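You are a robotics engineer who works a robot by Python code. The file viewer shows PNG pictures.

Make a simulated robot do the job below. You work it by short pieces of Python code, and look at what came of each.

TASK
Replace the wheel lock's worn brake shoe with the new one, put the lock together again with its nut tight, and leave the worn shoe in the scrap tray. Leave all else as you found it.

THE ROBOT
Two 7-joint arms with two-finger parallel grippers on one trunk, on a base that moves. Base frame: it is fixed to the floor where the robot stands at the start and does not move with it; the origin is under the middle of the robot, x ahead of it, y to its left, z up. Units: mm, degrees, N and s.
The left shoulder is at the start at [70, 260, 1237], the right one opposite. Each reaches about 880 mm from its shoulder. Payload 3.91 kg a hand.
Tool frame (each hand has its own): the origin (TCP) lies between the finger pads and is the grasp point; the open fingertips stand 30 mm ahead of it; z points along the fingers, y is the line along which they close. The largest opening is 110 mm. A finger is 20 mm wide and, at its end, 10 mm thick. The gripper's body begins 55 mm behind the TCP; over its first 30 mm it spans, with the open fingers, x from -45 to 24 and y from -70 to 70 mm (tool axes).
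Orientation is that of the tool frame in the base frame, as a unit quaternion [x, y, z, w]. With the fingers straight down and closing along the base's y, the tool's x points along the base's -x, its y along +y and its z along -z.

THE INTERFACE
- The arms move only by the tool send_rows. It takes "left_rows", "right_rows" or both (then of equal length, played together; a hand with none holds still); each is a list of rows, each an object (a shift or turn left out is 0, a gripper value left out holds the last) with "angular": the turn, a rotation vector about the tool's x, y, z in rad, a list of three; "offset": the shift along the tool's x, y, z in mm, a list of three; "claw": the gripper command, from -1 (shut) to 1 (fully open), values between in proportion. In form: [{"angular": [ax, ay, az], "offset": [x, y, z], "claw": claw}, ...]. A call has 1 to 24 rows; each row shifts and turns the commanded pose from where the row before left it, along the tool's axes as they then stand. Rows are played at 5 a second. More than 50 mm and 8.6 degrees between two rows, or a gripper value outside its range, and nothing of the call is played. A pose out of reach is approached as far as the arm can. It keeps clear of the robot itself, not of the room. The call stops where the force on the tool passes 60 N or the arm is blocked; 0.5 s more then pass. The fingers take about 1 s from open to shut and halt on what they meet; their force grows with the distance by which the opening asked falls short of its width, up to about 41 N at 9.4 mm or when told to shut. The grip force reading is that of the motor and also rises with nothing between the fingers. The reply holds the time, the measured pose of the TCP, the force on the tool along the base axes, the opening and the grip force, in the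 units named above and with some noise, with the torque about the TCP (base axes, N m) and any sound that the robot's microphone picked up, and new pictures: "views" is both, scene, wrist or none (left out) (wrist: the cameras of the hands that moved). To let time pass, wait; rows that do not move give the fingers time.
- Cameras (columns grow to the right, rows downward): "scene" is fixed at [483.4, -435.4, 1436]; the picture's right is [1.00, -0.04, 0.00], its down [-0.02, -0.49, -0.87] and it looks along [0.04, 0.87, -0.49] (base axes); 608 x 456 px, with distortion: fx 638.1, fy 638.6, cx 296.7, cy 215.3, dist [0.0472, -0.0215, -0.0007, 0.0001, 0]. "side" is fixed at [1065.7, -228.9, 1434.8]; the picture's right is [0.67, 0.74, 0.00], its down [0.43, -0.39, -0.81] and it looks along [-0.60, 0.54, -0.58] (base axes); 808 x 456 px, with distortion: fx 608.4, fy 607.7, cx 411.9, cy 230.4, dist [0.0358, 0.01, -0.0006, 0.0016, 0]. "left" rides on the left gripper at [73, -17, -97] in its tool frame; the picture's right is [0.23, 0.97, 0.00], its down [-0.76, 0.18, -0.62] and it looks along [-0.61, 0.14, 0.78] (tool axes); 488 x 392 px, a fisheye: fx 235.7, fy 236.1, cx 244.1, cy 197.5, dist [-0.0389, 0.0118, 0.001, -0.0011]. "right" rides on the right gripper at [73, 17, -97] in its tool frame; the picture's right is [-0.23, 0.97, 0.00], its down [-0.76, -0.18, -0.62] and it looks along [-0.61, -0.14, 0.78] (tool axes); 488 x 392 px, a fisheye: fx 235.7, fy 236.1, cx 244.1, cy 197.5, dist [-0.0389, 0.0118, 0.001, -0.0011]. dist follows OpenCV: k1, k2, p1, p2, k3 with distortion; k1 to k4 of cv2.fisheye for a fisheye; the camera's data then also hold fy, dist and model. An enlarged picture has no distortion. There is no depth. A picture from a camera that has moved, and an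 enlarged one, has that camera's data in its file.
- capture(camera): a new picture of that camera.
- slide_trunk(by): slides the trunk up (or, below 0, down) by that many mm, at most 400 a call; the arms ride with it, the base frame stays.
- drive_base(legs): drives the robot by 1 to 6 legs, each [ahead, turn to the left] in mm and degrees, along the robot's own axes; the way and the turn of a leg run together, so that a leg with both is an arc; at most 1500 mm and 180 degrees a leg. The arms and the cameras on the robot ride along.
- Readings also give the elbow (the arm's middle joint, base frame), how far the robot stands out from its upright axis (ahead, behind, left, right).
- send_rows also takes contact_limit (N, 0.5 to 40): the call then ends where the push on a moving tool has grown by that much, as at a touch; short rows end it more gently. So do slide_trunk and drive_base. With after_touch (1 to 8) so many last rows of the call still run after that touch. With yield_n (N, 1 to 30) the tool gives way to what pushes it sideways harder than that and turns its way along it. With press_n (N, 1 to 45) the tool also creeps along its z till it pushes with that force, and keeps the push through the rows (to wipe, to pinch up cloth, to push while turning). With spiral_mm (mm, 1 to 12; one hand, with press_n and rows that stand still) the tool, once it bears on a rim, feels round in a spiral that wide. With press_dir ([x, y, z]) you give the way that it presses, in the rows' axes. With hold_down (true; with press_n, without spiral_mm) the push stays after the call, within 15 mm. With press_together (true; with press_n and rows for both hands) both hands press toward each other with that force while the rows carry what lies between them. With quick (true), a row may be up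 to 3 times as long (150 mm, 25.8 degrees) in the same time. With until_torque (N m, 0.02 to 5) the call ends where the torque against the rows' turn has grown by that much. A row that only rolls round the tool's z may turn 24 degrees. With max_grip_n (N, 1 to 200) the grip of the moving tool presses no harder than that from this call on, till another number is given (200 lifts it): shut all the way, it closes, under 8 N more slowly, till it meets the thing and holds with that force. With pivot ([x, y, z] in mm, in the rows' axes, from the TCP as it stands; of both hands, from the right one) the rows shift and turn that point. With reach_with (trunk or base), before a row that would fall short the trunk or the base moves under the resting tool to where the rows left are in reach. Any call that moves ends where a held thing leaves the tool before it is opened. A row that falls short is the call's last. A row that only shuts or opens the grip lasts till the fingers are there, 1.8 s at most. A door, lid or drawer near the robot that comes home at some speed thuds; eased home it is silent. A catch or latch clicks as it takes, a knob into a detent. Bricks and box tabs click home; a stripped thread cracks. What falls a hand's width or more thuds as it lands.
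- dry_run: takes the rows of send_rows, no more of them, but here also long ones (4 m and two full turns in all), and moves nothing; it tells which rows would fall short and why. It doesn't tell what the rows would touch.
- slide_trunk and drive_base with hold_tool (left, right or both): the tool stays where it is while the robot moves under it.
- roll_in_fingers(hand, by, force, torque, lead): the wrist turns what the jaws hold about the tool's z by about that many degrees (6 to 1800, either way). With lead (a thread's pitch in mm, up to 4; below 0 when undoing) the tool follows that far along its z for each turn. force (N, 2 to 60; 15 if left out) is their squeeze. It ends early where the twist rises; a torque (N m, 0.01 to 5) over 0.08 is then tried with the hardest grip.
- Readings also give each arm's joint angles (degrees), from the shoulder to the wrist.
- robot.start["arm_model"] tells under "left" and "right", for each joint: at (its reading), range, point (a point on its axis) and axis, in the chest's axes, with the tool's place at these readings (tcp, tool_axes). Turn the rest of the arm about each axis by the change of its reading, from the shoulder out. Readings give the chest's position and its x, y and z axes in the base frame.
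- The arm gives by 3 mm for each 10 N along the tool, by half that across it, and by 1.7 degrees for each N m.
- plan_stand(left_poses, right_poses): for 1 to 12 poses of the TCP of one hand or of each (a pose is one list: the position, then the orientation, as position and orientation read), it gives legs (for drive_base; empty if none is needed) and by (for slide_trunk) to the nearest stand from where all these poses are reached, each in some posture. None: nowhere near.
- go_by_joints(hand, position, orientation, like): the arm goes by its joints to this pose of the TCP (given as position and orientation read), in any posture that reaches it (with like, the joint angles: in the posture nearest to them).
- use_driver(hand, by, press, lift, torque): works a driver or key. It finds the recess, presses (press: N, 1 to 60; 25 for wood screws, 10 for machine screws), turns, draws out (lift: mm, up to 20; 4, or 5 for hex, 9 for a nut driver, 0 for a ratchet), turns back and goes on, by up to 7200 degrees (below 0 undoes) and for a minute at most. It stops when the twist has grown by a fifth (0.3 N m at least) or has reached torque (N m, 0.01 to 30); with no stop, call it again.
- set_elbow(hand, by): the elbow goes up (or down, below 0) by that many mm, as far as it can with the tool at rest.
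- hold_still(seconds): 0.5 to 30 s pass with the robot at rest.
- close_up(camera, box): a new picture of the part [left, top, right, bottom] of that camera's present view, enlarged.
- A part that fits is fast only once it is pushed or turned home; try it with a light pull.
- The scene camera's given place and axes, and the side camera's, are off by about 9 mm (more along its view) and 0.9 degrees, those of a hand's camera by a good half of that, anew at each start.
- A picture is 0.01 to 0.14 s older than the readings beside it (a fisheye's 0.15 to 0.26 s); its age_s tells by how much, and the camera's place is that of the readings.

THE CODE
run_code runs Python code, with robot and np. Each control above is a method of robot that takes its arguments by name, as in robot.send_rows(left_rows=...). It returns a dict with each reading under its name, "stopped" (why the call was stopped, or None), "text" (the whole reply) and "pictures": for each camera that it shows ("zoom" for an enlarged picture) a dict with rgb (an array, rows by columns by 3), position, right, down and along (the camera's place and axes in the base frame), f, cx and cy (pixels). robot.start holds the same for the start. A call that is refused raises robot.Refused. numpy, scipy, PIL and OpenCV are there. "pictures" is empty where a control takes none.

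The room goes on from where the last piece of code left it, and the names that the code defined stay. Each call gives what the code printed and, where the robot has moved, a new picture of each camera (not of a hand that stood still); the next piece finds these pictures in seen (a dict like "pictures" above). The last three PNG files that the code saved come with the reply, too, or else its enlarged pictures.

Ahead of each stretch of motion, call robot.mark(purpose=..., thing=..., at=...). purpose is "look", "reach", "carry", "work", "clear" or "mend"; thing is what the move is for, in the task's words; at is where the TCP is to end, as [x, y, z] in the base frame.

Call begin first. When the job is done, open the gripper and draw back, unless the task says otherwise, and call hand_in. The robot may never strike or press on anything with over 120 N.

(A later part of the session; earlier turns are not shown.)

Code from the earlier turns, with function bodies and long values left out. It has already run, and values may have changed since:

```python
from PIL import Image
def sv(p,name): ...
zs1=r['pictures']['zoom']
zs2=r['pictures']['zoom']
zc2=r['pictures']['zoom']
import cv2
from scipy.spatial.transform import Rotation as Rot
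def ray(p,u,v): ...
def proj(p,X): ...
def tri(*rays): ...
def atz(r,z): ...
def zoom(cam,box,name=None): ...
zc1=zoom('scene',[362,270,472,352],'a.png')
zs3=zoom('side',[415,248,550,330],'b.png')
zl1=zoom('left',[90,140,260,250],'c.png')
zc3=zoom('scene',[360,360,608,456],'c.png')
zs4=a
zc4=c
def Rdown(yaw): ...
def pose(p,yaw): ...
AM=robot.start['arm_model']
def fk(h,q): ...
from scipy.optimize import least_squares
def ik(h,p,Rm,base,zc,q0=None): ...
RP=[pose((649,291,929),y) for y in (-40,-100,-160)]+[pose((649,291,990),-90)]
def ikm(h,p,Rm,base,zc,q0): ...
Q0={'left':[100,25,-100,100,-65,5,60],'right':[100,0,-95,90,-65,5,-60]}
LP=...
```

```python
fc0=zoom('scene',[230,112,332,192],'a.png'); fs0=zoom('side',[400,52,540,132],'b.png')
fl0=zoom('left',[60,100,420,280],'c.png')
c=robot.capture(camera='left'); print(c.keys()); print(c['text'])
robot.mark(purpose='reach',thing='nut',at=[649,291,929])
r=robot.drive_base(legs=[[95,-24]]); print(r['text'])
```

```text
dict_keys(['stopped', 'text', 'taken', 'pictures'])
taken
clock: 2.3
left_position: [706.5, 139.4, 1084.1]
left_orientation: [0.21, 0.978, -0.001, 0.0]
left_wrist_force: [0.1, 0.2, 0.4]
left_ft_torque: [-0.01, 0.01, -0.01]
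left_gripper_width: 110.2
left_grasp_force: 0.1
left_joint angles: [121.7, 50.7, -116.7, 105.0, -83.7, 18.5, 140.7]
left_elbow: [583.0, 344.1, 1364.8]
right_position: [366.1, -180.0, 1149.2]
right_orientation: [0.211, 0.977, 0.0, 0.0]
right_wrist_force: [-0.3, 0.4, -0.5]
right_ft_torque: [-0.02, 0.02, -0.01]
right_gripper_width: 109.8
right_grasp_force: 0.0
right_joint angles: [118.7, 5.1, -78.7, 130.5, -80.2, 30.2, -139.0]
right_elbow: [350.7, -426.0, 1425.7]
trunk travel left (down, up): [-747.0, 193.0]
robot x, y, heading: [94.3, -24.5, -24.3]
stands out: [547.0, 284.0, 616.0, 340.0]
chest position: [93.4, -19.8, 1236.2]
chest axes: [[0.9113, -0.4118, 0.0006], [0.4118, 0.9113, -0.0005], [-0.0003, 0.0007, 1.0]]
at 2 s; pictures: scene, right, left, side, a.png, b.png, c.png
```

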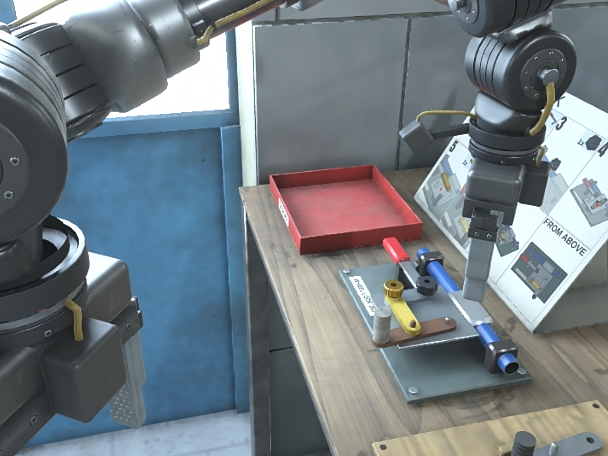

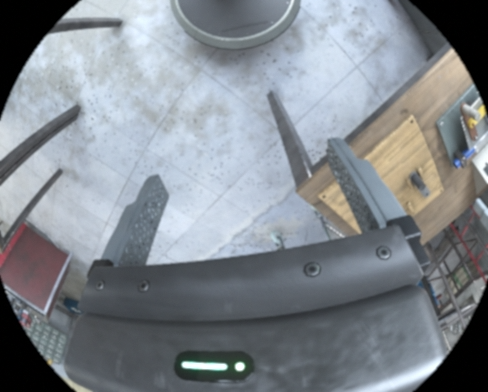

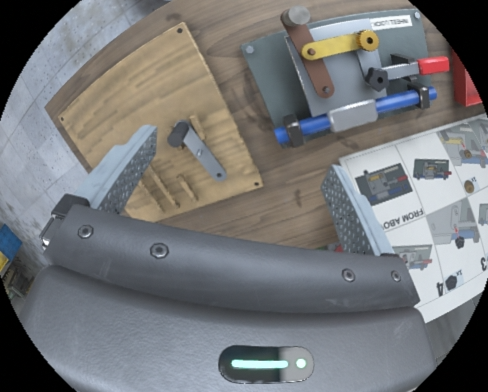

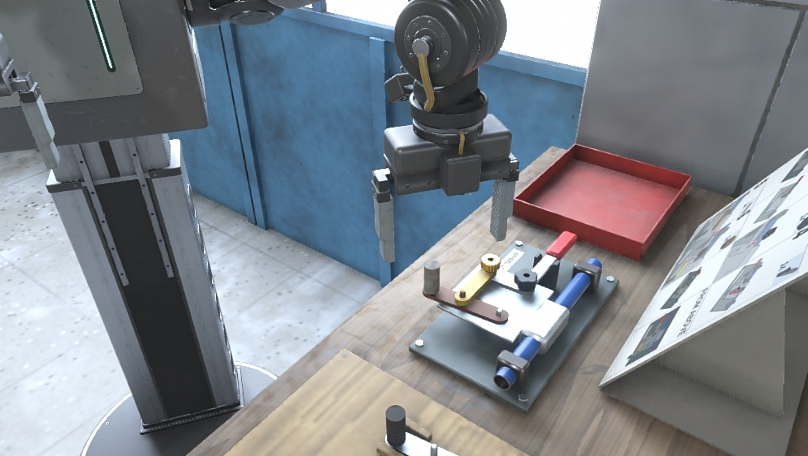

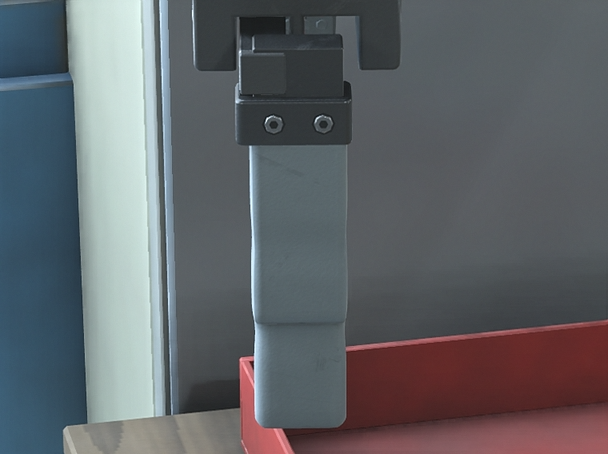

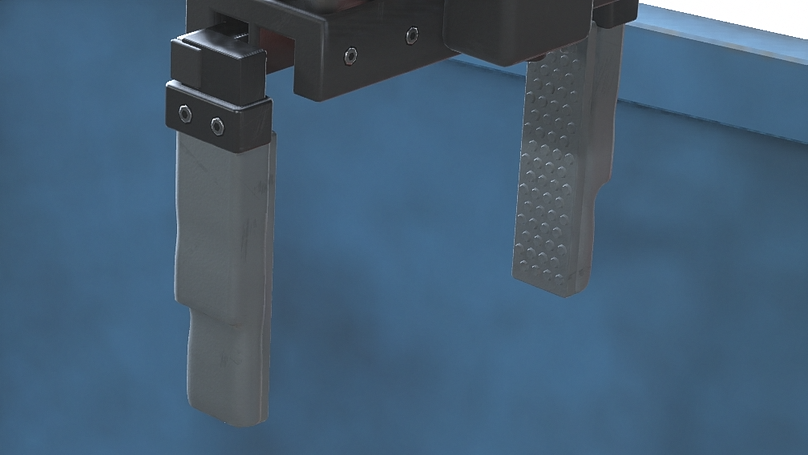

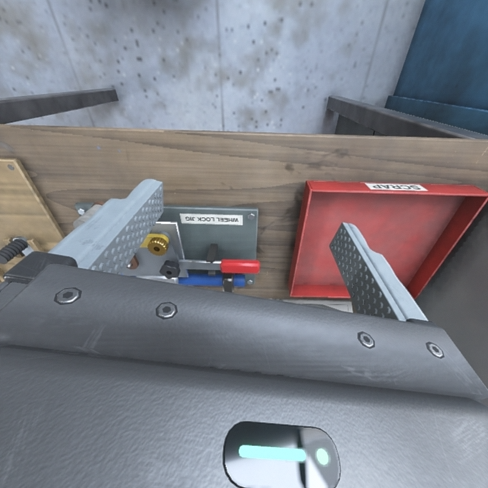

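```python
last=r; st1=r
l1a=zoom('left',[275,0,395,110],'a.png')
l1b=zoom('left',[155,105,240,190],'b.png')
l1c=zoom('left',[100,10,290,220],'c.png')
print({a:b for a,b in l1a.items() if a!='rgb'})
print({a:b for a,b in l1b.items() if a!='rgb'})
print({a:b for a,b in seen['left'].items() if a!='rgb'})
L1=seen['left']
```

```text
{'position': array([ 634.4,  153.4, 1180.4]), 'right': array([ 0.19,  0.98, -0.  ]), 'down': array([ 0.77, -0.15,  0.62]), 'along': array([ 0.61, -0.12, -0.78]), 'f': 438.4, 'cx': -39.4, 'cy': 660.3, 'age_s': 0.22}
{'position': array([ 634.4,  153.4, 1180.4]), 'right': array([ 0.19,  0.98, -0.  ]), 'down': array([ 0.77, -0.15,  0.62]), 'along': array([ 0.61, -0.12, -0.78]), 'f': 1191.6, 'cx': 508.2, 'cy': 525.9, 'age_s': 0.22}
{'position': array([ 634.4,  153.4, 1180.4]), 'right': array([ 0.19,  0.98, -0.  ]), 'down': array([ 0.77, -0.15,  0.62]), 'along': array([ 0.61, -0.12, -0.78]), 'f': 235.7, 'cx': 244.1, 'cy': 197.5, 'fy': 236.1, 'dist': array([-0.04,  0.01,  0.  , -0.  ]), 'model': 'fisheye', 'age_s': 0.22}
at 2 s; pictures: a.png, b.png, c.png
```

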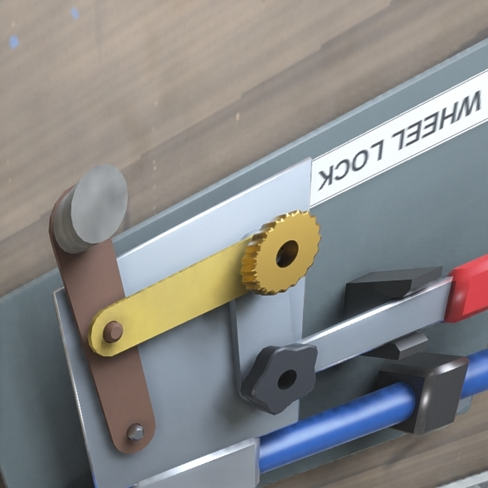

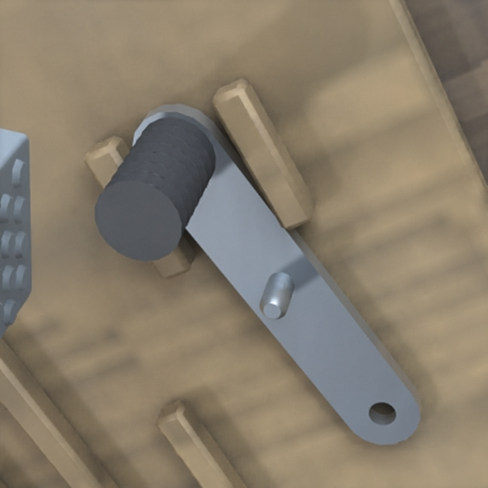

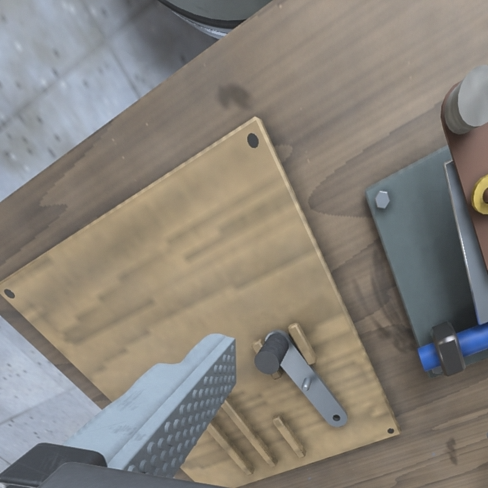

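```python
fc1=zoom('scene',[420,210,550,308],'a.png'); fs1=zoom('side',[355,165,535,266],'b.png')
l1d=zoom('left',[350,0,440,90],'c.png')
```

```text
at 2 s; pictures: a.png, b.png, c.png
```

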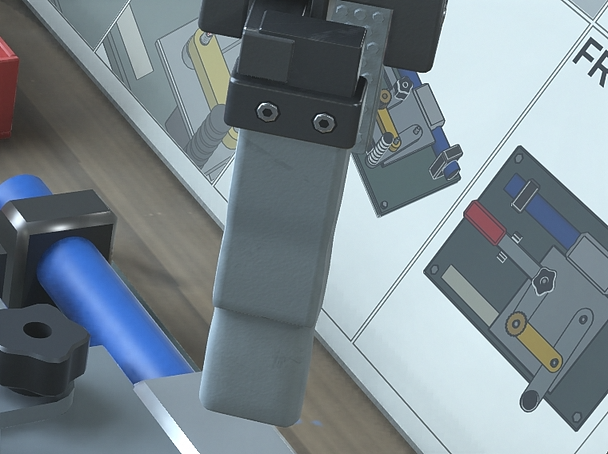

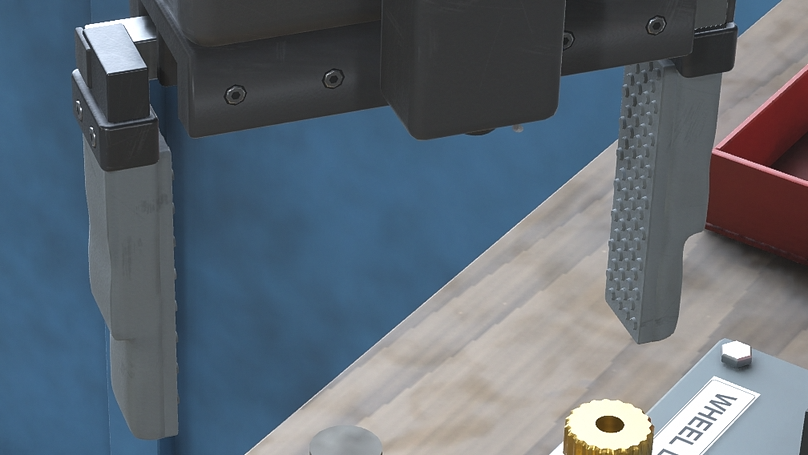

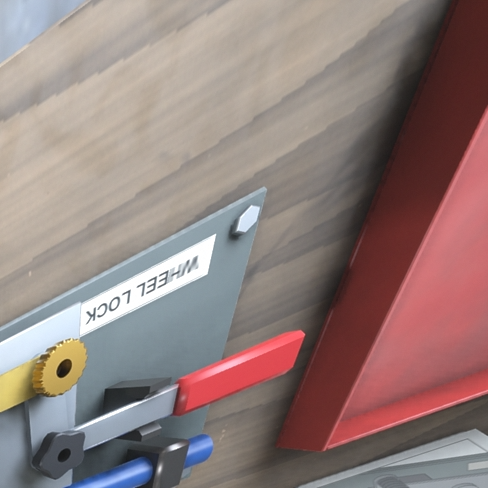

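```python
def tp(r): return np.array(r['left_position'],float),Rot.from_quat(r['left_orientation'])
STOPS={0:tp(robot.start),1:tp(st1)}
OBS=[]  # cam, stop, pic, name, uv, sigma
def add(cam,stop,p,d,s=1.0):
    for k,uv in d.items():
        o,dr=ray(p,*uv); C=np.stack([p['right'],p['down'],p['along']],1); c=np.linalg.solve(C,dr)
        OBS.append(dict(cam=cam,stop=stop,o=o,C=C,n=c[:2]/c[2],f=p['f'],name=k,s=s))
add('scene',0,zc1,dict(nut=(176,81),knob=(359,62),spin=(282,280),pivot=(476,262),pad=(117,230)))
add('side',0,zs3,dict(nut=(449.5,62),knob=(647.5,150),spin=(294,240),pivot=(499,342),pad=(124,90)))
add('left',0,zl1,dict(nut=(209,235),knob=(241,293),pivot=(141,276),bolt2=(444,154.5),bolt1=(22,142),bolt3=(441,317)))
add('left',1,l1a,dict(nut=(287,254),knob=(287,379),spin=(114,331.5),pivot=(137,432),pad=(99,205)))
add('left',1,l1b,dict(npad=(138,221),npin=(273,311),nhole=(382.5,413)))
add('left',1,l1c,dict(b1=(252.5,140),b2=(390.5,431),bolt1=(382.5,199.5)))
add('left',1,l1d,dict(bolt2=(249,218.5),nut=(64,370),knob=(64.5,455)))
add('scene',0,zc2,dict(npad=(251,379),npin=(377,397),nhole=(527,382),b2=(551,236)))
add('scene',0,zc4,dict(npad=(119,351),npin=(294,377),nhole=(499.5,356),b2=(533.5,154)))
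add('scene',0,zc3,dict(b1=(56.5,426),bolt1=(131,284)))
add('side',0,zs2,dict(npad=(351,283.5),npin=(492,402.5),b1=(162.5,71.5),bolt1=(440,25)))
add('side',0,zs4,dict(npad=(272,200),npin=(502.5,393.5)))
add('side',0,zs1,dict(bolt2=(514,48),bolt1=(138,426)))
add('scene',0,fc0,{'T:sA':(273,124),'T:sB':(323,124)}); add('scene',1,fc1,{'T:sA':(267,112),'T:sB':(324,123)})
add('side',0,fs0,{'T:sA':(185,114),'T:sB':(217,127)}); add('side',1,fs1,{'T:sA':(79,110),'T:sB':(93,137)})
add('side',0,fs0,{'T:pp':(512,278),'T:mp':(565,297),'T:mm':(268,419)},2); add('side',1,fs1,{'T:pp':(606,300),'T:mp':(638,343),'T:mm':(178,434)},2)
add('left',0,fl0,{'T:pp':(343,222),'T:mp':(330,247),'T:pm':(163,181),'T:mm':(164,209)},1.5)
WID={0:110,1:110}
def bundle(verbose=True):
    global CAL,PT,DST
    names=sorted({o['name'] for o in OBS if not o['name'].startswith('T:')})
    names=[n for n in names if len({(o['cam'],o['stop'] if o['cam']=='left' else 0) for o in OBS if o['name']==n})>1]
    ob=[o for o in OBS if o['name'] in names or o['name'].startswith('T:')]
    X0=[tri(*[(o['o'],(lambda d:d/np.linalg.norm(d))(o['C']@np.r_[o['n'],1])) for o in ob if o['name']==n])[0] for n in names]
    sk=sorted(STOPS); ns=len(sk)
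    def un(x):
        return dict(scene=x[0:6],side=x[6:12],left=x[12:18]),x[18:24],dict(zip(sk,x[24:24+6*ns].reshape(-1,6))),dict(zip(names,x[24+6*ns:].reshape(-1,3)))
    def res(x):
        cal,g,ds,P=un(x); out=[]
        Rc={k:Rot.from_rotvec(np.radians(v[3:])).as_matrix() for k,v in cal.items()}
        Rs={k:Rot.from_rotvec(np.radians(v[3:])).as_matrix() for k,v in ds.items()}
        for o in ob:
            s=o['stop']; p0,R0=STOPS[s]
            pos=o['o']+o['C']@cal[o['cam']][:3]; C=o['C']@Rc[o['cam']]
            if o['cam']=='left': pos=p0+ds[s][:3]+Rs[s]@(pos-p0); C=Rs[s]@C
            n=o['name']
            if n.startswith('T:'):
                n=n[2:]; sg={'p':1,'m':-1}
                if n[0]=='s': t=[g[0]*(1 if n[1]=='A' else -1),g[1]+55-WID[s]/2,g[2]]
                elif n[0]=='u': t=[g[0]*(1 if n[1]=='A' else -1),-(g[1]+55-WID[s]/2),g[2]]
                else: t=[sg[n[0]]*g[3],sg[n[1]]*(WID[s]/2+g[4]),g[5]]
                X=p0+ds[s][:3]+Rs[s]@R0.apply(t)
            else: X=P[n]
            c=C.T@(X-pos); out+=list((c[:2]/c[2]-o['n'])*o['f']/o['s'])
        pr=[cal['scene']/[6,6,9,.6,.6,.6],cal['side']/[6,6,9,.6,.6,.6],cal['left']/[3,3,4,.35,.35,.35],(g-[5.3,-72,-38,9.5,0,30])/[2,10,10,1,.7,.5]]+[v/[.3,.3,.3,.08,.08,.08] for v in ds.values()]
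        return np.r_[out,np.concatenate(pr)]
    x0=np.r_[np.zeros(18),[5.3,-72,-38,9.5,0,30],np.zeros(6*ns),np.ravel(X0)]
    s=least_squares(res,x0,loss='soft_l1',f_scale=2.5)
    CAL,g,DST,PT=un(s.x)
    sd=un(np.sqrt(np.diag(np.linalg.inv(s.jac.T@s.jac))))
    if verbose:
        print('cal',CAL,'g',g); print('stops',DST)
        for n in names: print(n,PT[n],sd[3][n])
        rr=s.fun[:2*len(ob)].reshape(-1,2); print('rms',rr.std())
        for o,e in zip(ob,rr):
            if np.abs(e).max()>2: print('  big',o['cam'],o['stop'],o['name'],e)
def fix(p,cam,stop=None):
    q=dict(p); C=np.stack([p['right'],p['down'],p['along']],1)
    pos=np.array(p['position'])+C@CAL[cam][:3]; C=C@Rot.from_rotvec(np.radians(CAL[cam][3:])).as_matrix()
    if stop is not None:
        Rs=Rot.from_rotvec(np.radians(DST[stop][3:])).as_matrix(); p0=STOPS[stop][0]
        pos=p0+DST[stop][:3]+Rs@(pos-p0); C=Rs@C
    q.update(position=pos,right=C[:,0],down=C[:,1],along=C[:,2]); return q
bundle()
```

```text
cal {'scene': array([ 3.87, -4.53, 10.39,  0.19, -0.22, -0.65]), 'side': array([ 4.73, -0.31,  8.14,  0.44, -0.43, -0.04]), 'left': array([-0.25,  3.18,  3.5 , -0.55, -0.18, -0.64])} g [  5.53 -71.37 -48.31   9.48   0.72  30.04]
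stops {0: array([ 0.11,  0.13, -0.  , -0.01, -0.07,  0.05]), 1: array([-0.12, -0.15,  0.  ,  0.02,  0.06, -0.01])}
b1 [604.43  70.54 860.42] [0.78 0.73 1.03]
b2 [868.26 126.72 860.82] [1.26 1.3  1.57]
bolt1 [654.13 153.55 864.37] [0.75 0.7  0.91]
bolt2 [598.08 414.92 863.9 ] [0.89 0.87 0.97]
knob [697.18 304.59 919.1 ] [0.67 0.63 0.83]
nhole [835.89  71.21 866.41] [0.93 0.79 1.06]
npad [744.29  37.51 908.17] [0.69 0.65 0.84]
npin [786.55  53.52 882.46] [0.8  0.7  0.91]
nut [647.75 288.55 925.39] [0.62 0.59 0.76]
pad [619.31 206.29 943.42] [0.53 0.52 0.72]
pivot [711.6  236.68 908.8 ] [0.69 0.64 0.83]
spin [661.92 220.57 916.92] [0.62 0.59 0.78]
rms 0.583175172855631
  big left 0 pivot [-1.43  2.51]
at 2 s; pictures: none, as the robot has not moved
```

```python
A=fix(zc1,'scene'); B=fix(zs3,'side')
def zon(p,uv,xy):
    o,d=ray(p,*uv); t=((np.array(xy)-o[:2])@d[:2])/(d[:2]@d[:2]); return o+t*d
print('link top',zon(A,(282,307),PT['spin'][:2]),zon(B,(293.5,265),PT['spin'][:2]))
print('shoe top',zon(A,(473,288),PT['pivot'][:2]),zon(B,(496.5,370),PT['pivot'][:2]))
def circ(c,r,z,n=48):
    a=np.linspace(0,2*np.pi,n); return np.c_[c[0]+r*np.cos(a),c[1]+r*np.sin(a),np.full(n,z)]
def slot(a,b,r,z):
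    a=np.array(a[:2]);b=np.array(b[:2]); t=np.arctan2(*(b-a)[::-1]); u=np.linspace(-np.pi/2,np.pi/2,20)
    P=np.r_[b+r*np.c_[np.cos(t+u),np.sin(t+u)],a-r*np.c_[np.cos(t+u),np.sin(t+u)]]; P=np.r_[P,P[:1]]
    return np.c_[P,np.full(len(P),z)]
def draw(p,curves,name,k=1.6):
    im=cv2.resize(p['rgb'],None,fx=k,fy=k,interpolation=cv2.INTER_CUBIC)
    cols=[(255,0,0),(0,255,0),(0,255,255),(255,0,255)]
    for i,c in enumerate(curves):
        uv=((proj(p,c)+.5)*k-.5)*16
        cv2.polylines(im,[uv.astype(np.int32)],False,cols[i%4],1,cv2.LINE_AA,4)
    Image.fromarray(im).save(name)
cs=[circ(PT['nut'],13,925.4),circ(PT['nut'],13,913.4),circ(PT['nut'],9,907),slot(PT['nut'],PT['spin'],10,907),slot(PT['nut'],PT['spin'],10,899),slot(PT['pad'],PT['pivot'],12,899),slot(PT['pad'],PT['pivot'],12,893),circ(PT['pad'],10,943.4)]
draw(A,cs,'a.png'); draw(B,cs,'b.png')
def da(a,b): d=PT[b]-PT[a]; return round(float(np.hypot(*d[:2])),2),round(float(np.degrees(np.arctan2(d[1],d[0]))),2)
print(da('spin','nut'),da('spin','pivot'),da('pad','pivot'),da('npin','nhole'),da('npad','nhole'),da('nut','knob'),da('pivot','knob'),da('bolt1','bolt2'))
```

```text
link top [662.52 220.41 909.31] [662.18 220.81 909.17]
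shoe top [712.21 236.47 901.15] [711.68 236.74 900.55]
(69.44, 101.78) (52.22, 17.97) (97.16, 18.23) (52.41, 19.73) (97.6, 20.2) (51.97, 17.97) (69.42, 101.99) (267.31, 102.1)
at 2 s; pictures: a.png, b.png
```

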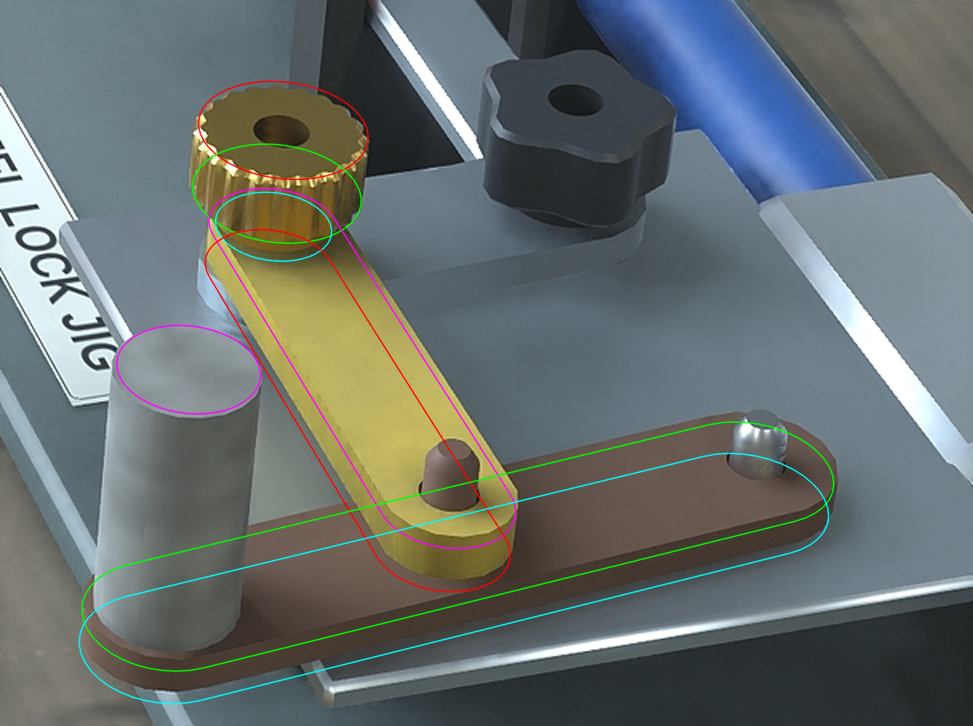

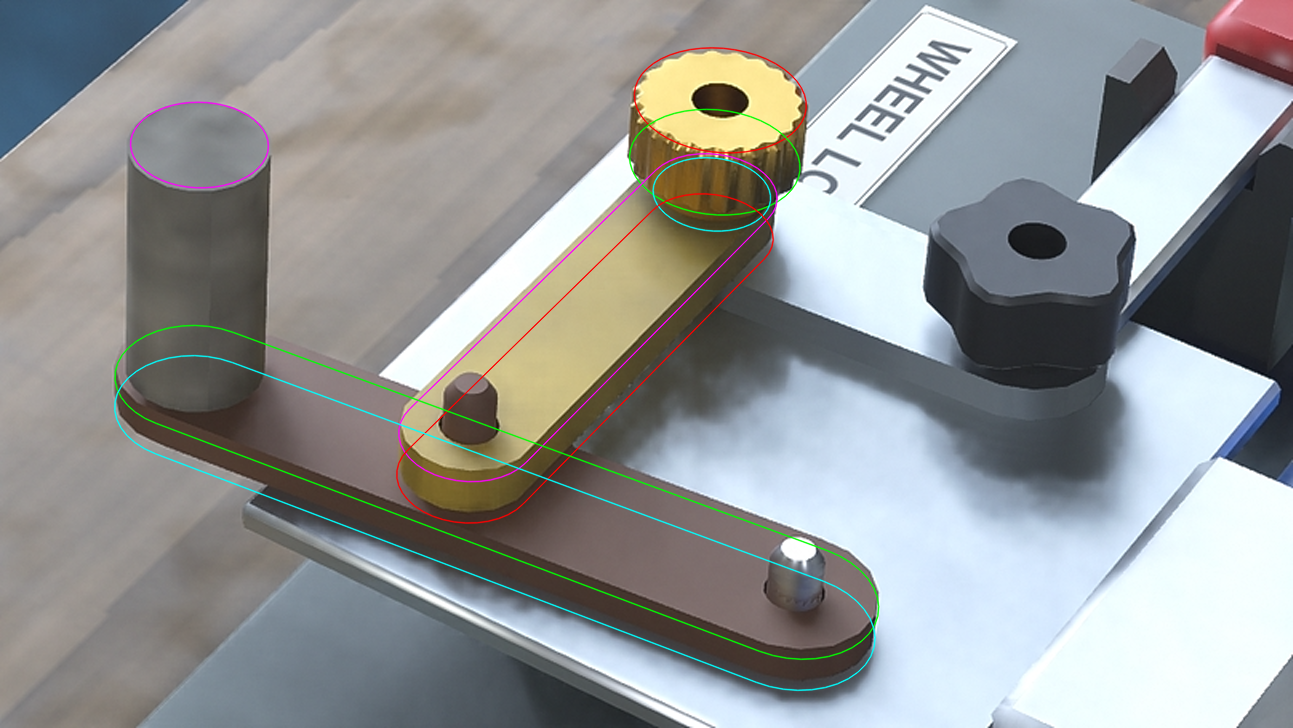

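```python
from scipy.spatial.transform import Slerp
from scipy.ndimage import gaussian_filter1d
def claw(w): return float(np.clip(w/55.-1,-1,1))
def yawof(R): 
    e=(R*Rot.from_quat([0,1,0,0]).inv()).as_euler('ZYX',degrees=True); return e
def show(r):
    p,R=tp(r); print('t',r['clock'],'p',p,'ypr',yawof(R),'F',r['left_wrist_force'],'T',r['left_ft_torque'],'w',r['left_gripper_width'],'g',r['left_grasp_force'],'q',r['left_joint angles'],'stop',r['stopped'])
    known=('clock','left_','right_','trunk travel','robot x','stands out','chest ')
    ex=[l for l in r['text'].split('\n') if not l.startswith(known)]
    if ex: print('   ',ex)
def torows(p0,R0,poses,claws=None):
    rows=[]
    for i,(p,R) in enumerate(poses):
        row={'offset':[float(x) for x in R0.inv().apply(p-p0)],'angular':[float(x) for x in (R0.inv()*R).as_rotvec()]}
        if claws is not None and claws[i] is not None: row['claw']=claws[i]
        rows.append(row); p0,R0=p,R
    return rows
def path(wps,start=None,v=36,w=7.5,rnd=10,width=None,wat=0.3):
    """wps: [(pos,yaw or Rot)], rounded corners, eased ends"""
    p0,R0=start or tp(last)
    P=[p0]+[np.array(a,float) for a,_ in wps]; Rs=[R0]+[b if isinstance(b,Rot) else Rdown(b) for _,b in wps]
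    L=np.r_[0,np.cumsum([max(np.linalg.norm(P[i+1]-P[i])/v,np.degrees((Rs[i].inv()*Rs[i+1]).magnitude())/w,1e-3) for i in range(len(wps))])]
    s=np.linspace(0,L[-1],2001); X=np.stack([np.interp(s,L,np.array(P)[:,k]) for k in range(3)],1)
    if len(wps)>1:
        Xe=np.r_[2*X[0]-X[:0:-1],X,2*X[-1]-X[-2::-1]]; X=gaussian_filter1d(Xe,rnd/v/L[-1]*2000,axis=0)[2000:4001]
    n=1
    while True:
        sp=np.array([min(1,(i+1)*.34,(n-i)*.3) for i in range(n)])
        if sp.sum()>=L[-1]: break
        n+=1
    ss=np.minimum(np.cumsum(sp)/sp.sum()*L[-1],L[-1]); sl=Slerp(L,Rot.concatenate(Rs))
    poses=[(np.array([np.interp(u,s,X[:,k]) for k in range(3)]),sl(u)) for u in ss]
    cl=[claw(width) if (width is not None and u>=wat*L[-1]) else None for u in ss]
    global POSES; POSES=poses
    return torows(p0,R0,poses,cl)
def send(rows,**k):
    global last
    for i in range(0,len(rows),24):
        last=robot.send_rows(left_rows=rows[i:i+24],**k); show(last)
        if last['stopped']: break
    return last
N=PT['nut'][:2].copy()
rows=path([([*N,1000],-100),([*N,962],-100)],width=37)
print(len(rows),robot.dry_run(left_rows=rows)['text'])
```

```text
14 every row is in reach
at 2 s; pictures: scene, side
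```

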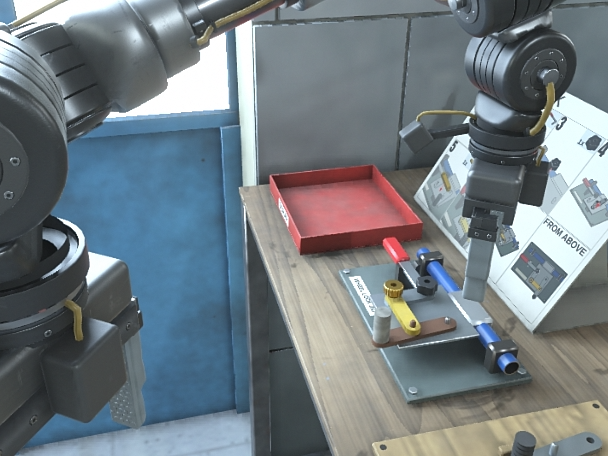

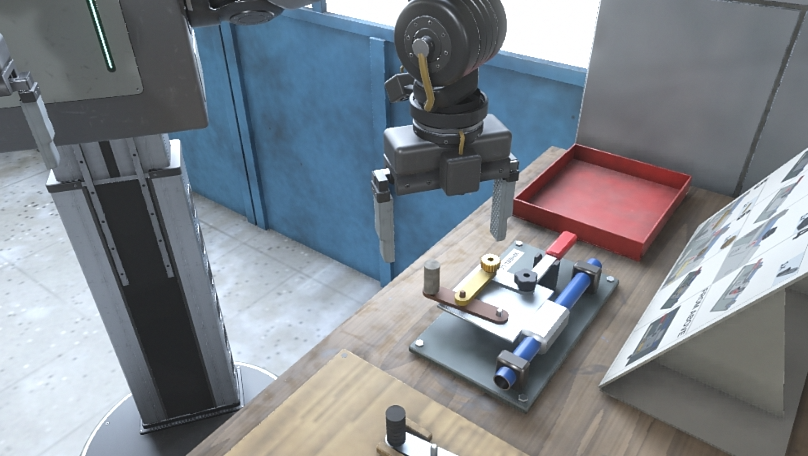

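```python
robot.mark(purpose='reach',thing='nut',at=[*map(float,N),942])
st2=send(rows)
def zat(cam,X,half,name=None):
    p=robot.capture(camera=cam)['pictures'][cam]; u,v=proj(fix(p,cam),X)[0]; h,w=p['rgb'].shape[:2]
    hx=half*(1 if cam=='left' else w/h)
    u=np.clip(u,hx,w-hx); v=np.clip(v,half,h-half)
    return zoom(cam,[u-hx,v-half,u+hx,v+half],name)
fc2=zat('scene',[*N,960],52,'a.png'); fs2=zat('side',[*N,960],52,'b.png'); l2a=zat('left',[665,260,915],62,'c.png')
```

```text
t 5.6 p [648.4 288.9 963.2] ypr [-99.98   0.31  -0.19] F [-0.3, -1.4, 0.4] T [0.01, 0.01, -0.02] w 36.9 g 0.0 q [125.4, 74.6, -136.7, 116.6, -75.6, 2.5, 53.0] stop None
    ["left joints allow a turn about the tool's z of: [220.0, -120.0]"]
at 6 s; pictures: scene, left, side, a.png, b.png, c.png
```

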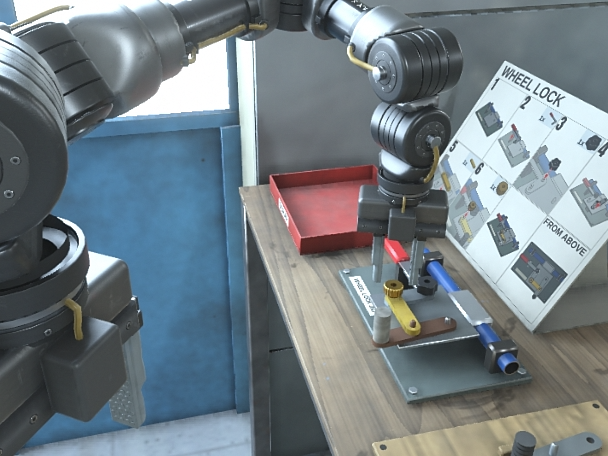

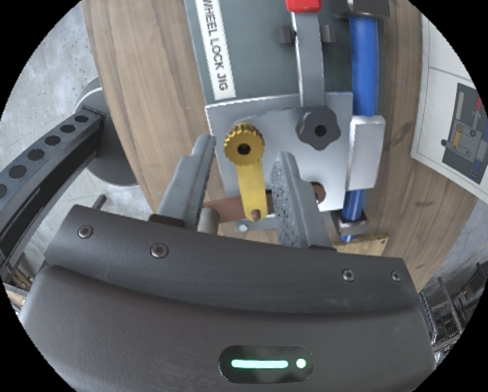

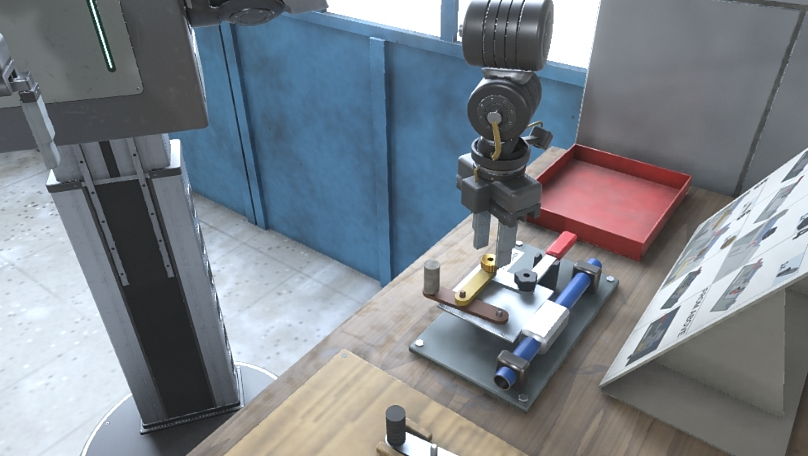

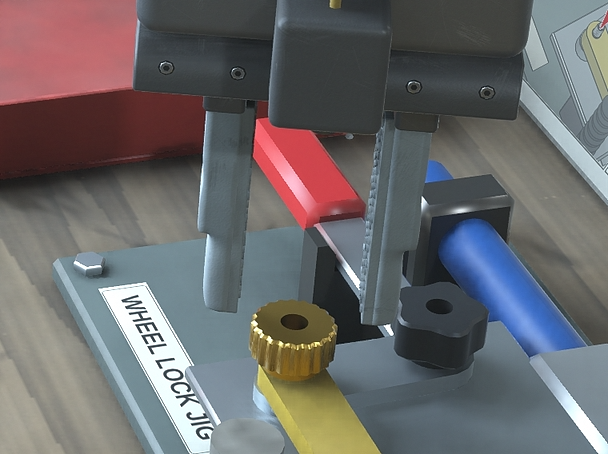

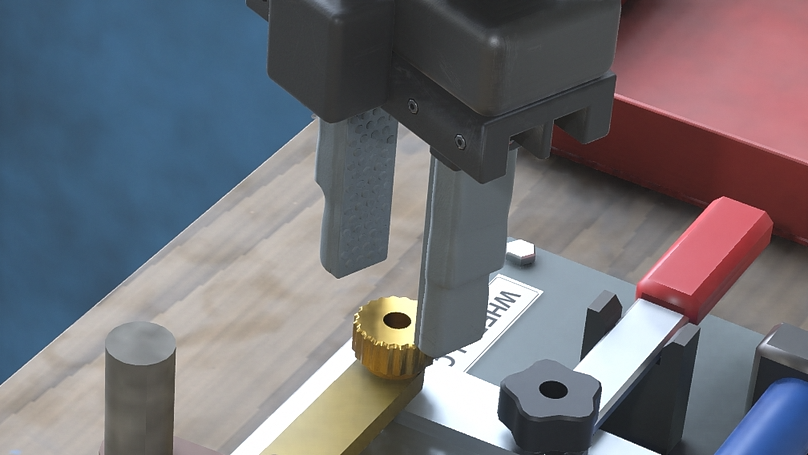

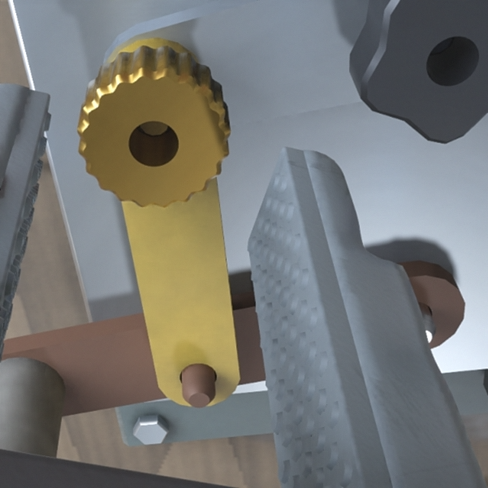

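```python
STOPS[2]=tp(st2); WID[2]=36.9
add('left',2,l2a,dict(nut=(154,143.5),knob=(452.5,61),spin=(199.5,398.5),bolt1=(150,433)))
add('left',2,l2a,{'T:pp':(286,148),'T:mp':(248,247),'T:pm':(50,93)},2.5)
add('side',2,fs2,{'T:mm':(339,279),'T:pm':(387,258),'T:mp':(417,347)},2)
add('scene',2,fc2,{'T:mm':(237,313),'T:mp':(363,324)},2)
add('scene',2,fc2,dict(bolt2=(89.5,260)))
bundle()
l2b=zat('left',[*N,920],40,'a.png')
```

```text
cal {'scene': array([ 5.42, -4.29, 11.09,  0.21, -0.34, -0.62]), 'side': array([ 4.85, -0.1 ,  8.98,  0.46, -0.42, -0.08]), 'left': array([ 0.33,  2.18,  3.53, -0.61, -0.17, -0.66])} g [  5.53 -71.22 -48.12   9.53   0.77  30.02]
stops {0: array([ 0.09,  0.2 ,  0.03, -0.  , -0.09,  0.06]), 1: array([-0.04, -0.07,  0.03,  0.03,  0.05, -0.02]), 2: array([-0.07, -0.15, -0.06,  0.  ,  0.01, -0.01])}
b1 [604.32  71.24 860.06] [0.53 0.58 0.88]
b2 [867.8  127.5  860.45] [0.97 1.2  1.42]
bolt1 [653.88 154.2  864.08] [0.42 0.45 0.71]
bolt2 [597.93 415.44 863.43] [0.47 0.63 0.81]
knob [696.86 305.23 918.81] [0.32 0.34 0.64]
nhole [835.58  72.   866.05] [0.6  0.6  0.89]
npad [744.14  38.22 907.81] [0.44 0.49 0.74]
npin [786.34  54.27 882.08] [0.48 0.52 0.78]
nut [647.42 289.46 924.81] [0.3  0.33 0.62]
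pad [619.09 206.92 943.11] [0.3  0.38 0.65]
pivot [711.29 237.39 908.44] [0.37 0.45 0.7 ]
spin [661.79 221.27 916.59] [0.32 0.36 0.63]
rms 0.6860020834692958
  big left 0 pivot [-1.28  2.48]
  big left 0 T:mm [-0.27  2.24]
  big left 2 T:mp [ 1.38 -2.7 ]
at 6 s; pictures: a.png
```

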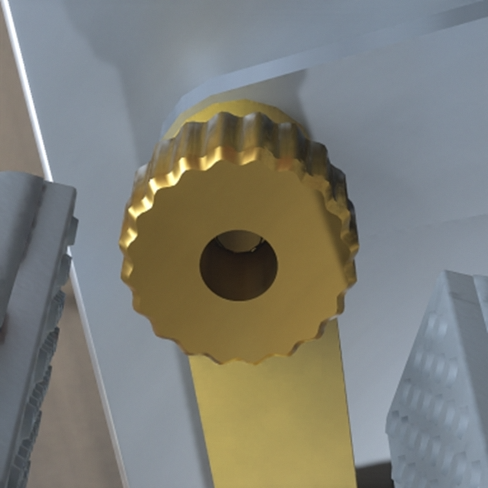

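```python
N=PT['nut'][:2].copy()
st3=send(path([([*N,941.7],-100)],v=14))
fc3=zat('scene',[*N,925],38,'a.png'); fs3=zat('side',[*N,925],38,'b.png'); l3=zat('left',[*N,920],45,'c.png')
print(atz(ray(fix(l3,'left'),244,244),924.8), proj(fix(l3,'left'),PT['nut']))
```

```text
t 6.9 p [646.8 286.9 941.2] ypr [-99.98  -0.25  -0.06] F [-0.4, 0.0, -0.3] T [0.0, 0.03, -0.02] w 36.9 g 0.0 q [118.7, 75.5, -132.7, 115.9, -73.7, 0.0, 52.1] stop None
    ["left joints allow a turn about the tool's z of: [220.0, -120.0]"]
[646.95 293.84 924.8 ] [[245.51 279.55]]
at 7 s; pictures: scene, left, side, a.png, b.png, c.png
```

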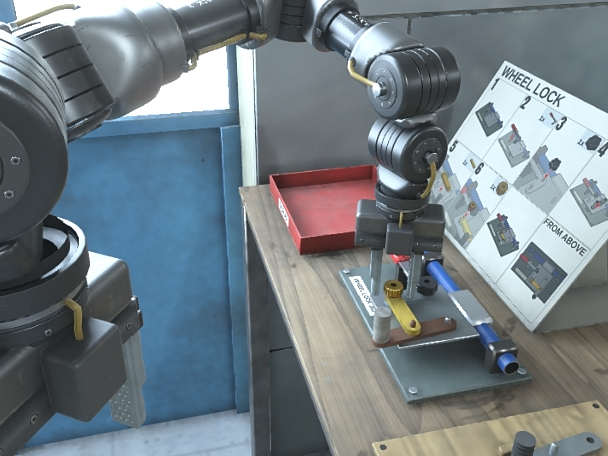

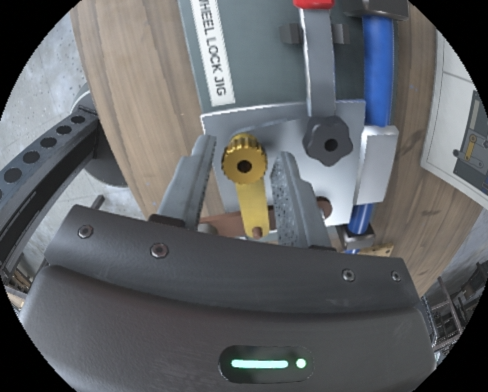

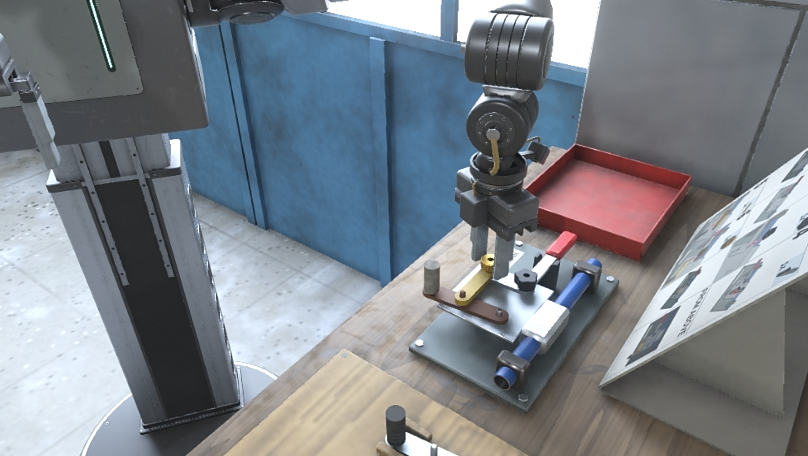

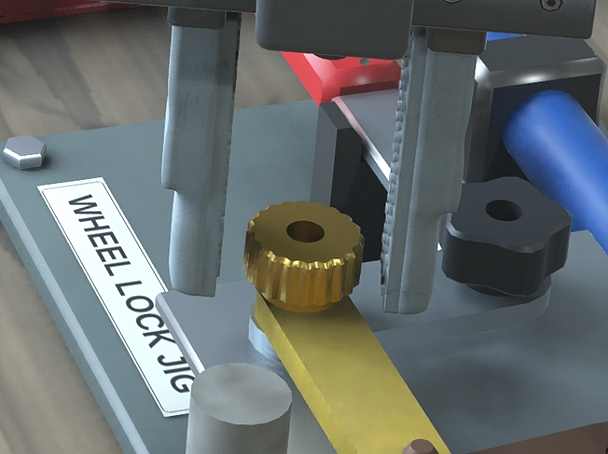

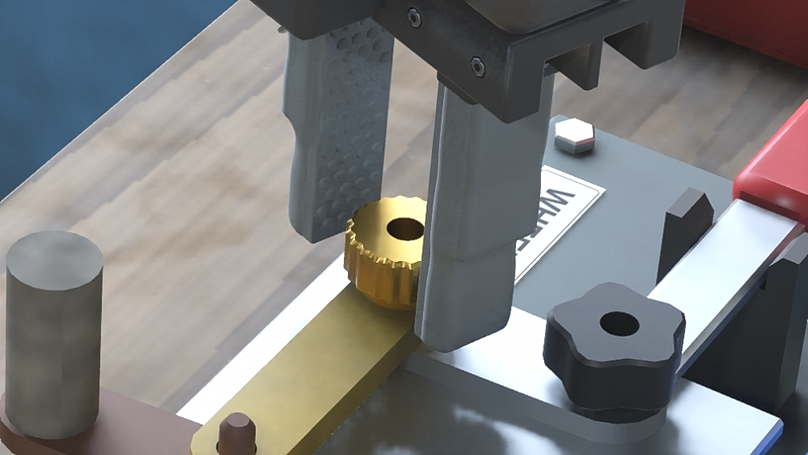

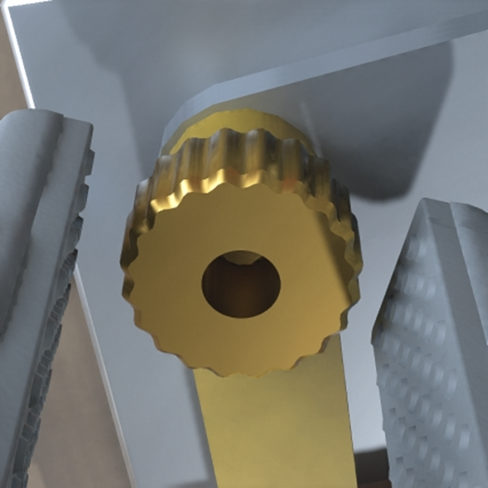

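```python
for i in range(3):
    p=robot.capture(camera='left')['pictures']['left']; print(p['position'],np.round(p['along'],4).tolist())
r=robot.hold_still(seconds=0.5); show(r); last=r
l3=zat('left',[*N,920],45,'c.png'); print(l3['position'],proj(fix(l3,'left'),PT['nut']))
```

```text
[ 643.3  362.2 1038.6] [0.0318, -0.6234, -0.7812]
[ 643.3  362.2 1038.6] [0.0318, -0.6234, -0.7812]
[ 643.3  362.2 1038.6] [0.0318, -0.6234, -0.7812]
t 7.4 p [647.  287.1 940.9] ypr [-99.98  -0.25  -0.06] F [-0.2, 0.3, 0.2] T [-0.04, -0.02, 0.01] w 36.9 g 0.1 q [118.6, 75.5, -132.7, 115.8, -73.6, 0.0, 51.9] stop None
[ 643.4  362.5 1038.2] [[244.59 277.87]]
at 7 s; pictures: scene, side, c.png
```

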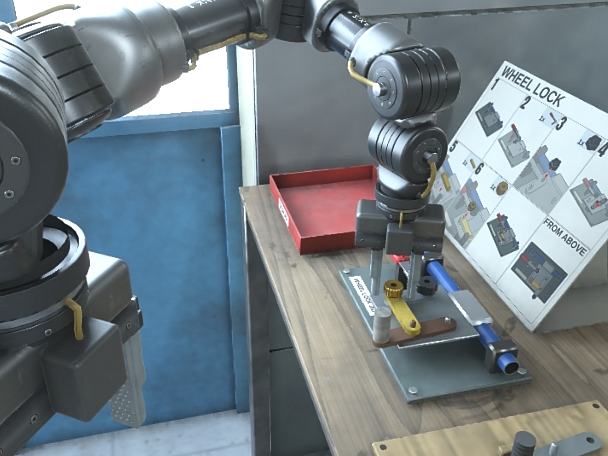

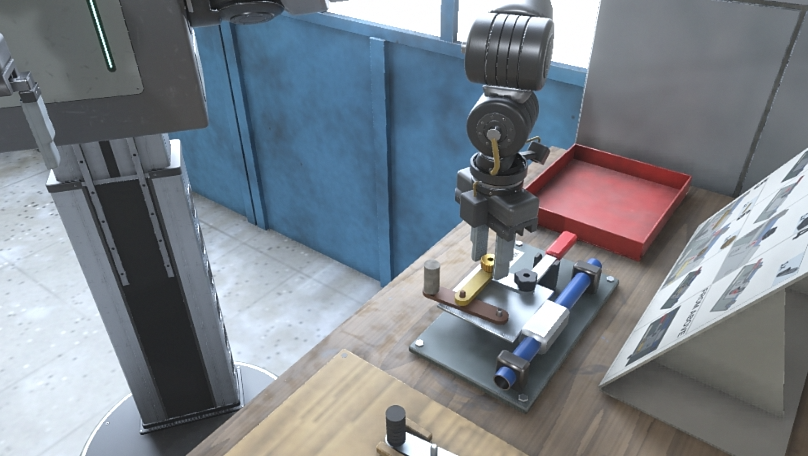

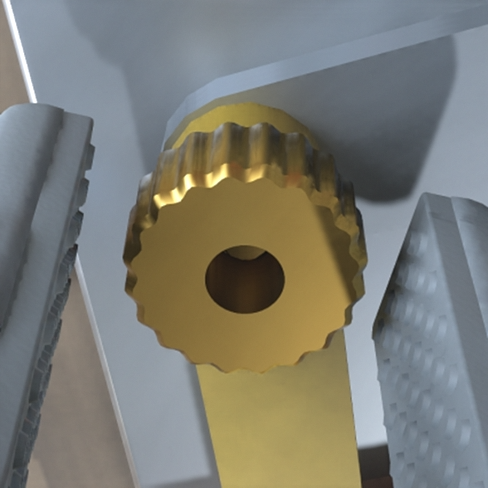

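```python
def step(d,n=1,width=None,yaw=0):
    p,R=tp(last); d=np.array(d,float)
    poses=[(p+d*(i+1)/n,Rot.from_euler('z',yaw*(i+1)/n,degrees=True)*R) for i in range(n)]
    return torows(p,R,poses,[None if width is None else claw(width)]*n)
send(step([0.4,2.1,0.5],2,width=31))
```

```text
t 8.1 p [646.7 290.9 941.8] ypr [-99.98  -0.25  -0.06] F [0.0, 0.1, 0.0] T [0.04, 0.03, 0.02] w 30.7 g 0.1 q [118.8, 76.0, -132.6, 115.7, -73.9, -0.2, 51.5] stop None
    ["left joints allow a turn about the tool's z of: [220.0, -120.0]"]
at 8 s; pictures: scene, left, side
```

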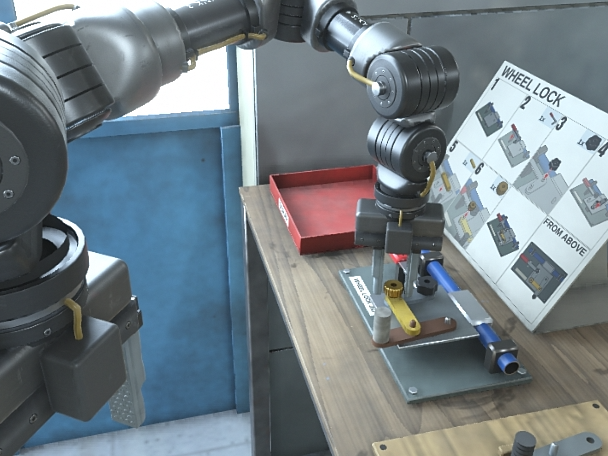

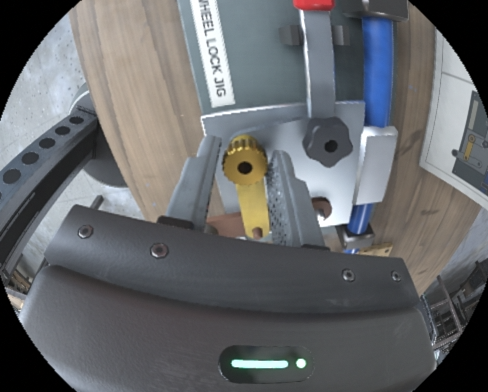

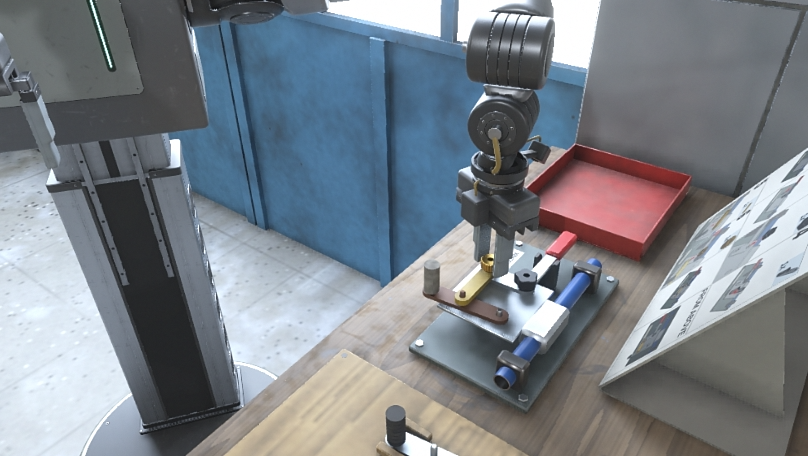

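```python
def apply_rows(c,rows):
    p,R=c
    for r_ in rows:
        p=p+R.apply(r_.get('offset',[0,0,0])); R=R*Rot.from_rotvec(r_.get('angular',[0,0,0]))
    return p,R
CMD=apply_rows(tp(st1),rows)
CMD=apply_rows(CMD,path([([*N,941.7],-100)],start=tp(st2),v=14))
CMD=(CMD[0]+[0.4,2.1,0.5],CMD[1]); print(CMD[0],yawof(CMD[1]))
def send(rows,**k):
    global last,CMD
    for i in range(0,len(rows),24):
        last=robot.send_rows(left_rows=rows[i:i+24],**k); show(last)
        if last['stopped']: CMD=tp(last); break
        CMD=apply_rows(CMD,rows[i:i+24])
    print('    err',tp(last)[0]-CMD[0],'chest',last['chest position'])
    return last
def go(wps,send_kw={},**k): return send(path(wps,start=CMD,**k),**send_kw)
rows=path([([N[0]+0.2,N[1]+0.1,941.5],-100)],start=CMD)+[{'claw':-1}]
send(rows,max_grip_n=20)
l4=zat('left',[*N,920],45,'c.png')
```

```text
[647.21 291.08 940.99] [-100.02   -0.31    0.19]
t 8.9 p [647.8 289.3 942.6] ypr [-99.82   0.09   0.07] F [-0.9, -0.4, 0.2] T [-0.03, 0.04, -0.01] w 25.4 g 19.3 q [118.6, 75.5, -132.5, 115.8, -73.9, -0.2, 52.1] stop None
    ["left joints allow a turn about the tool's z of: [220.0, -120.0]"]
    err [ 0.18 -0.26  1.1 ] chest [93.8, -19.5, 1237.1]
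at 9 s; pictures: scene, left, side, c.png
```

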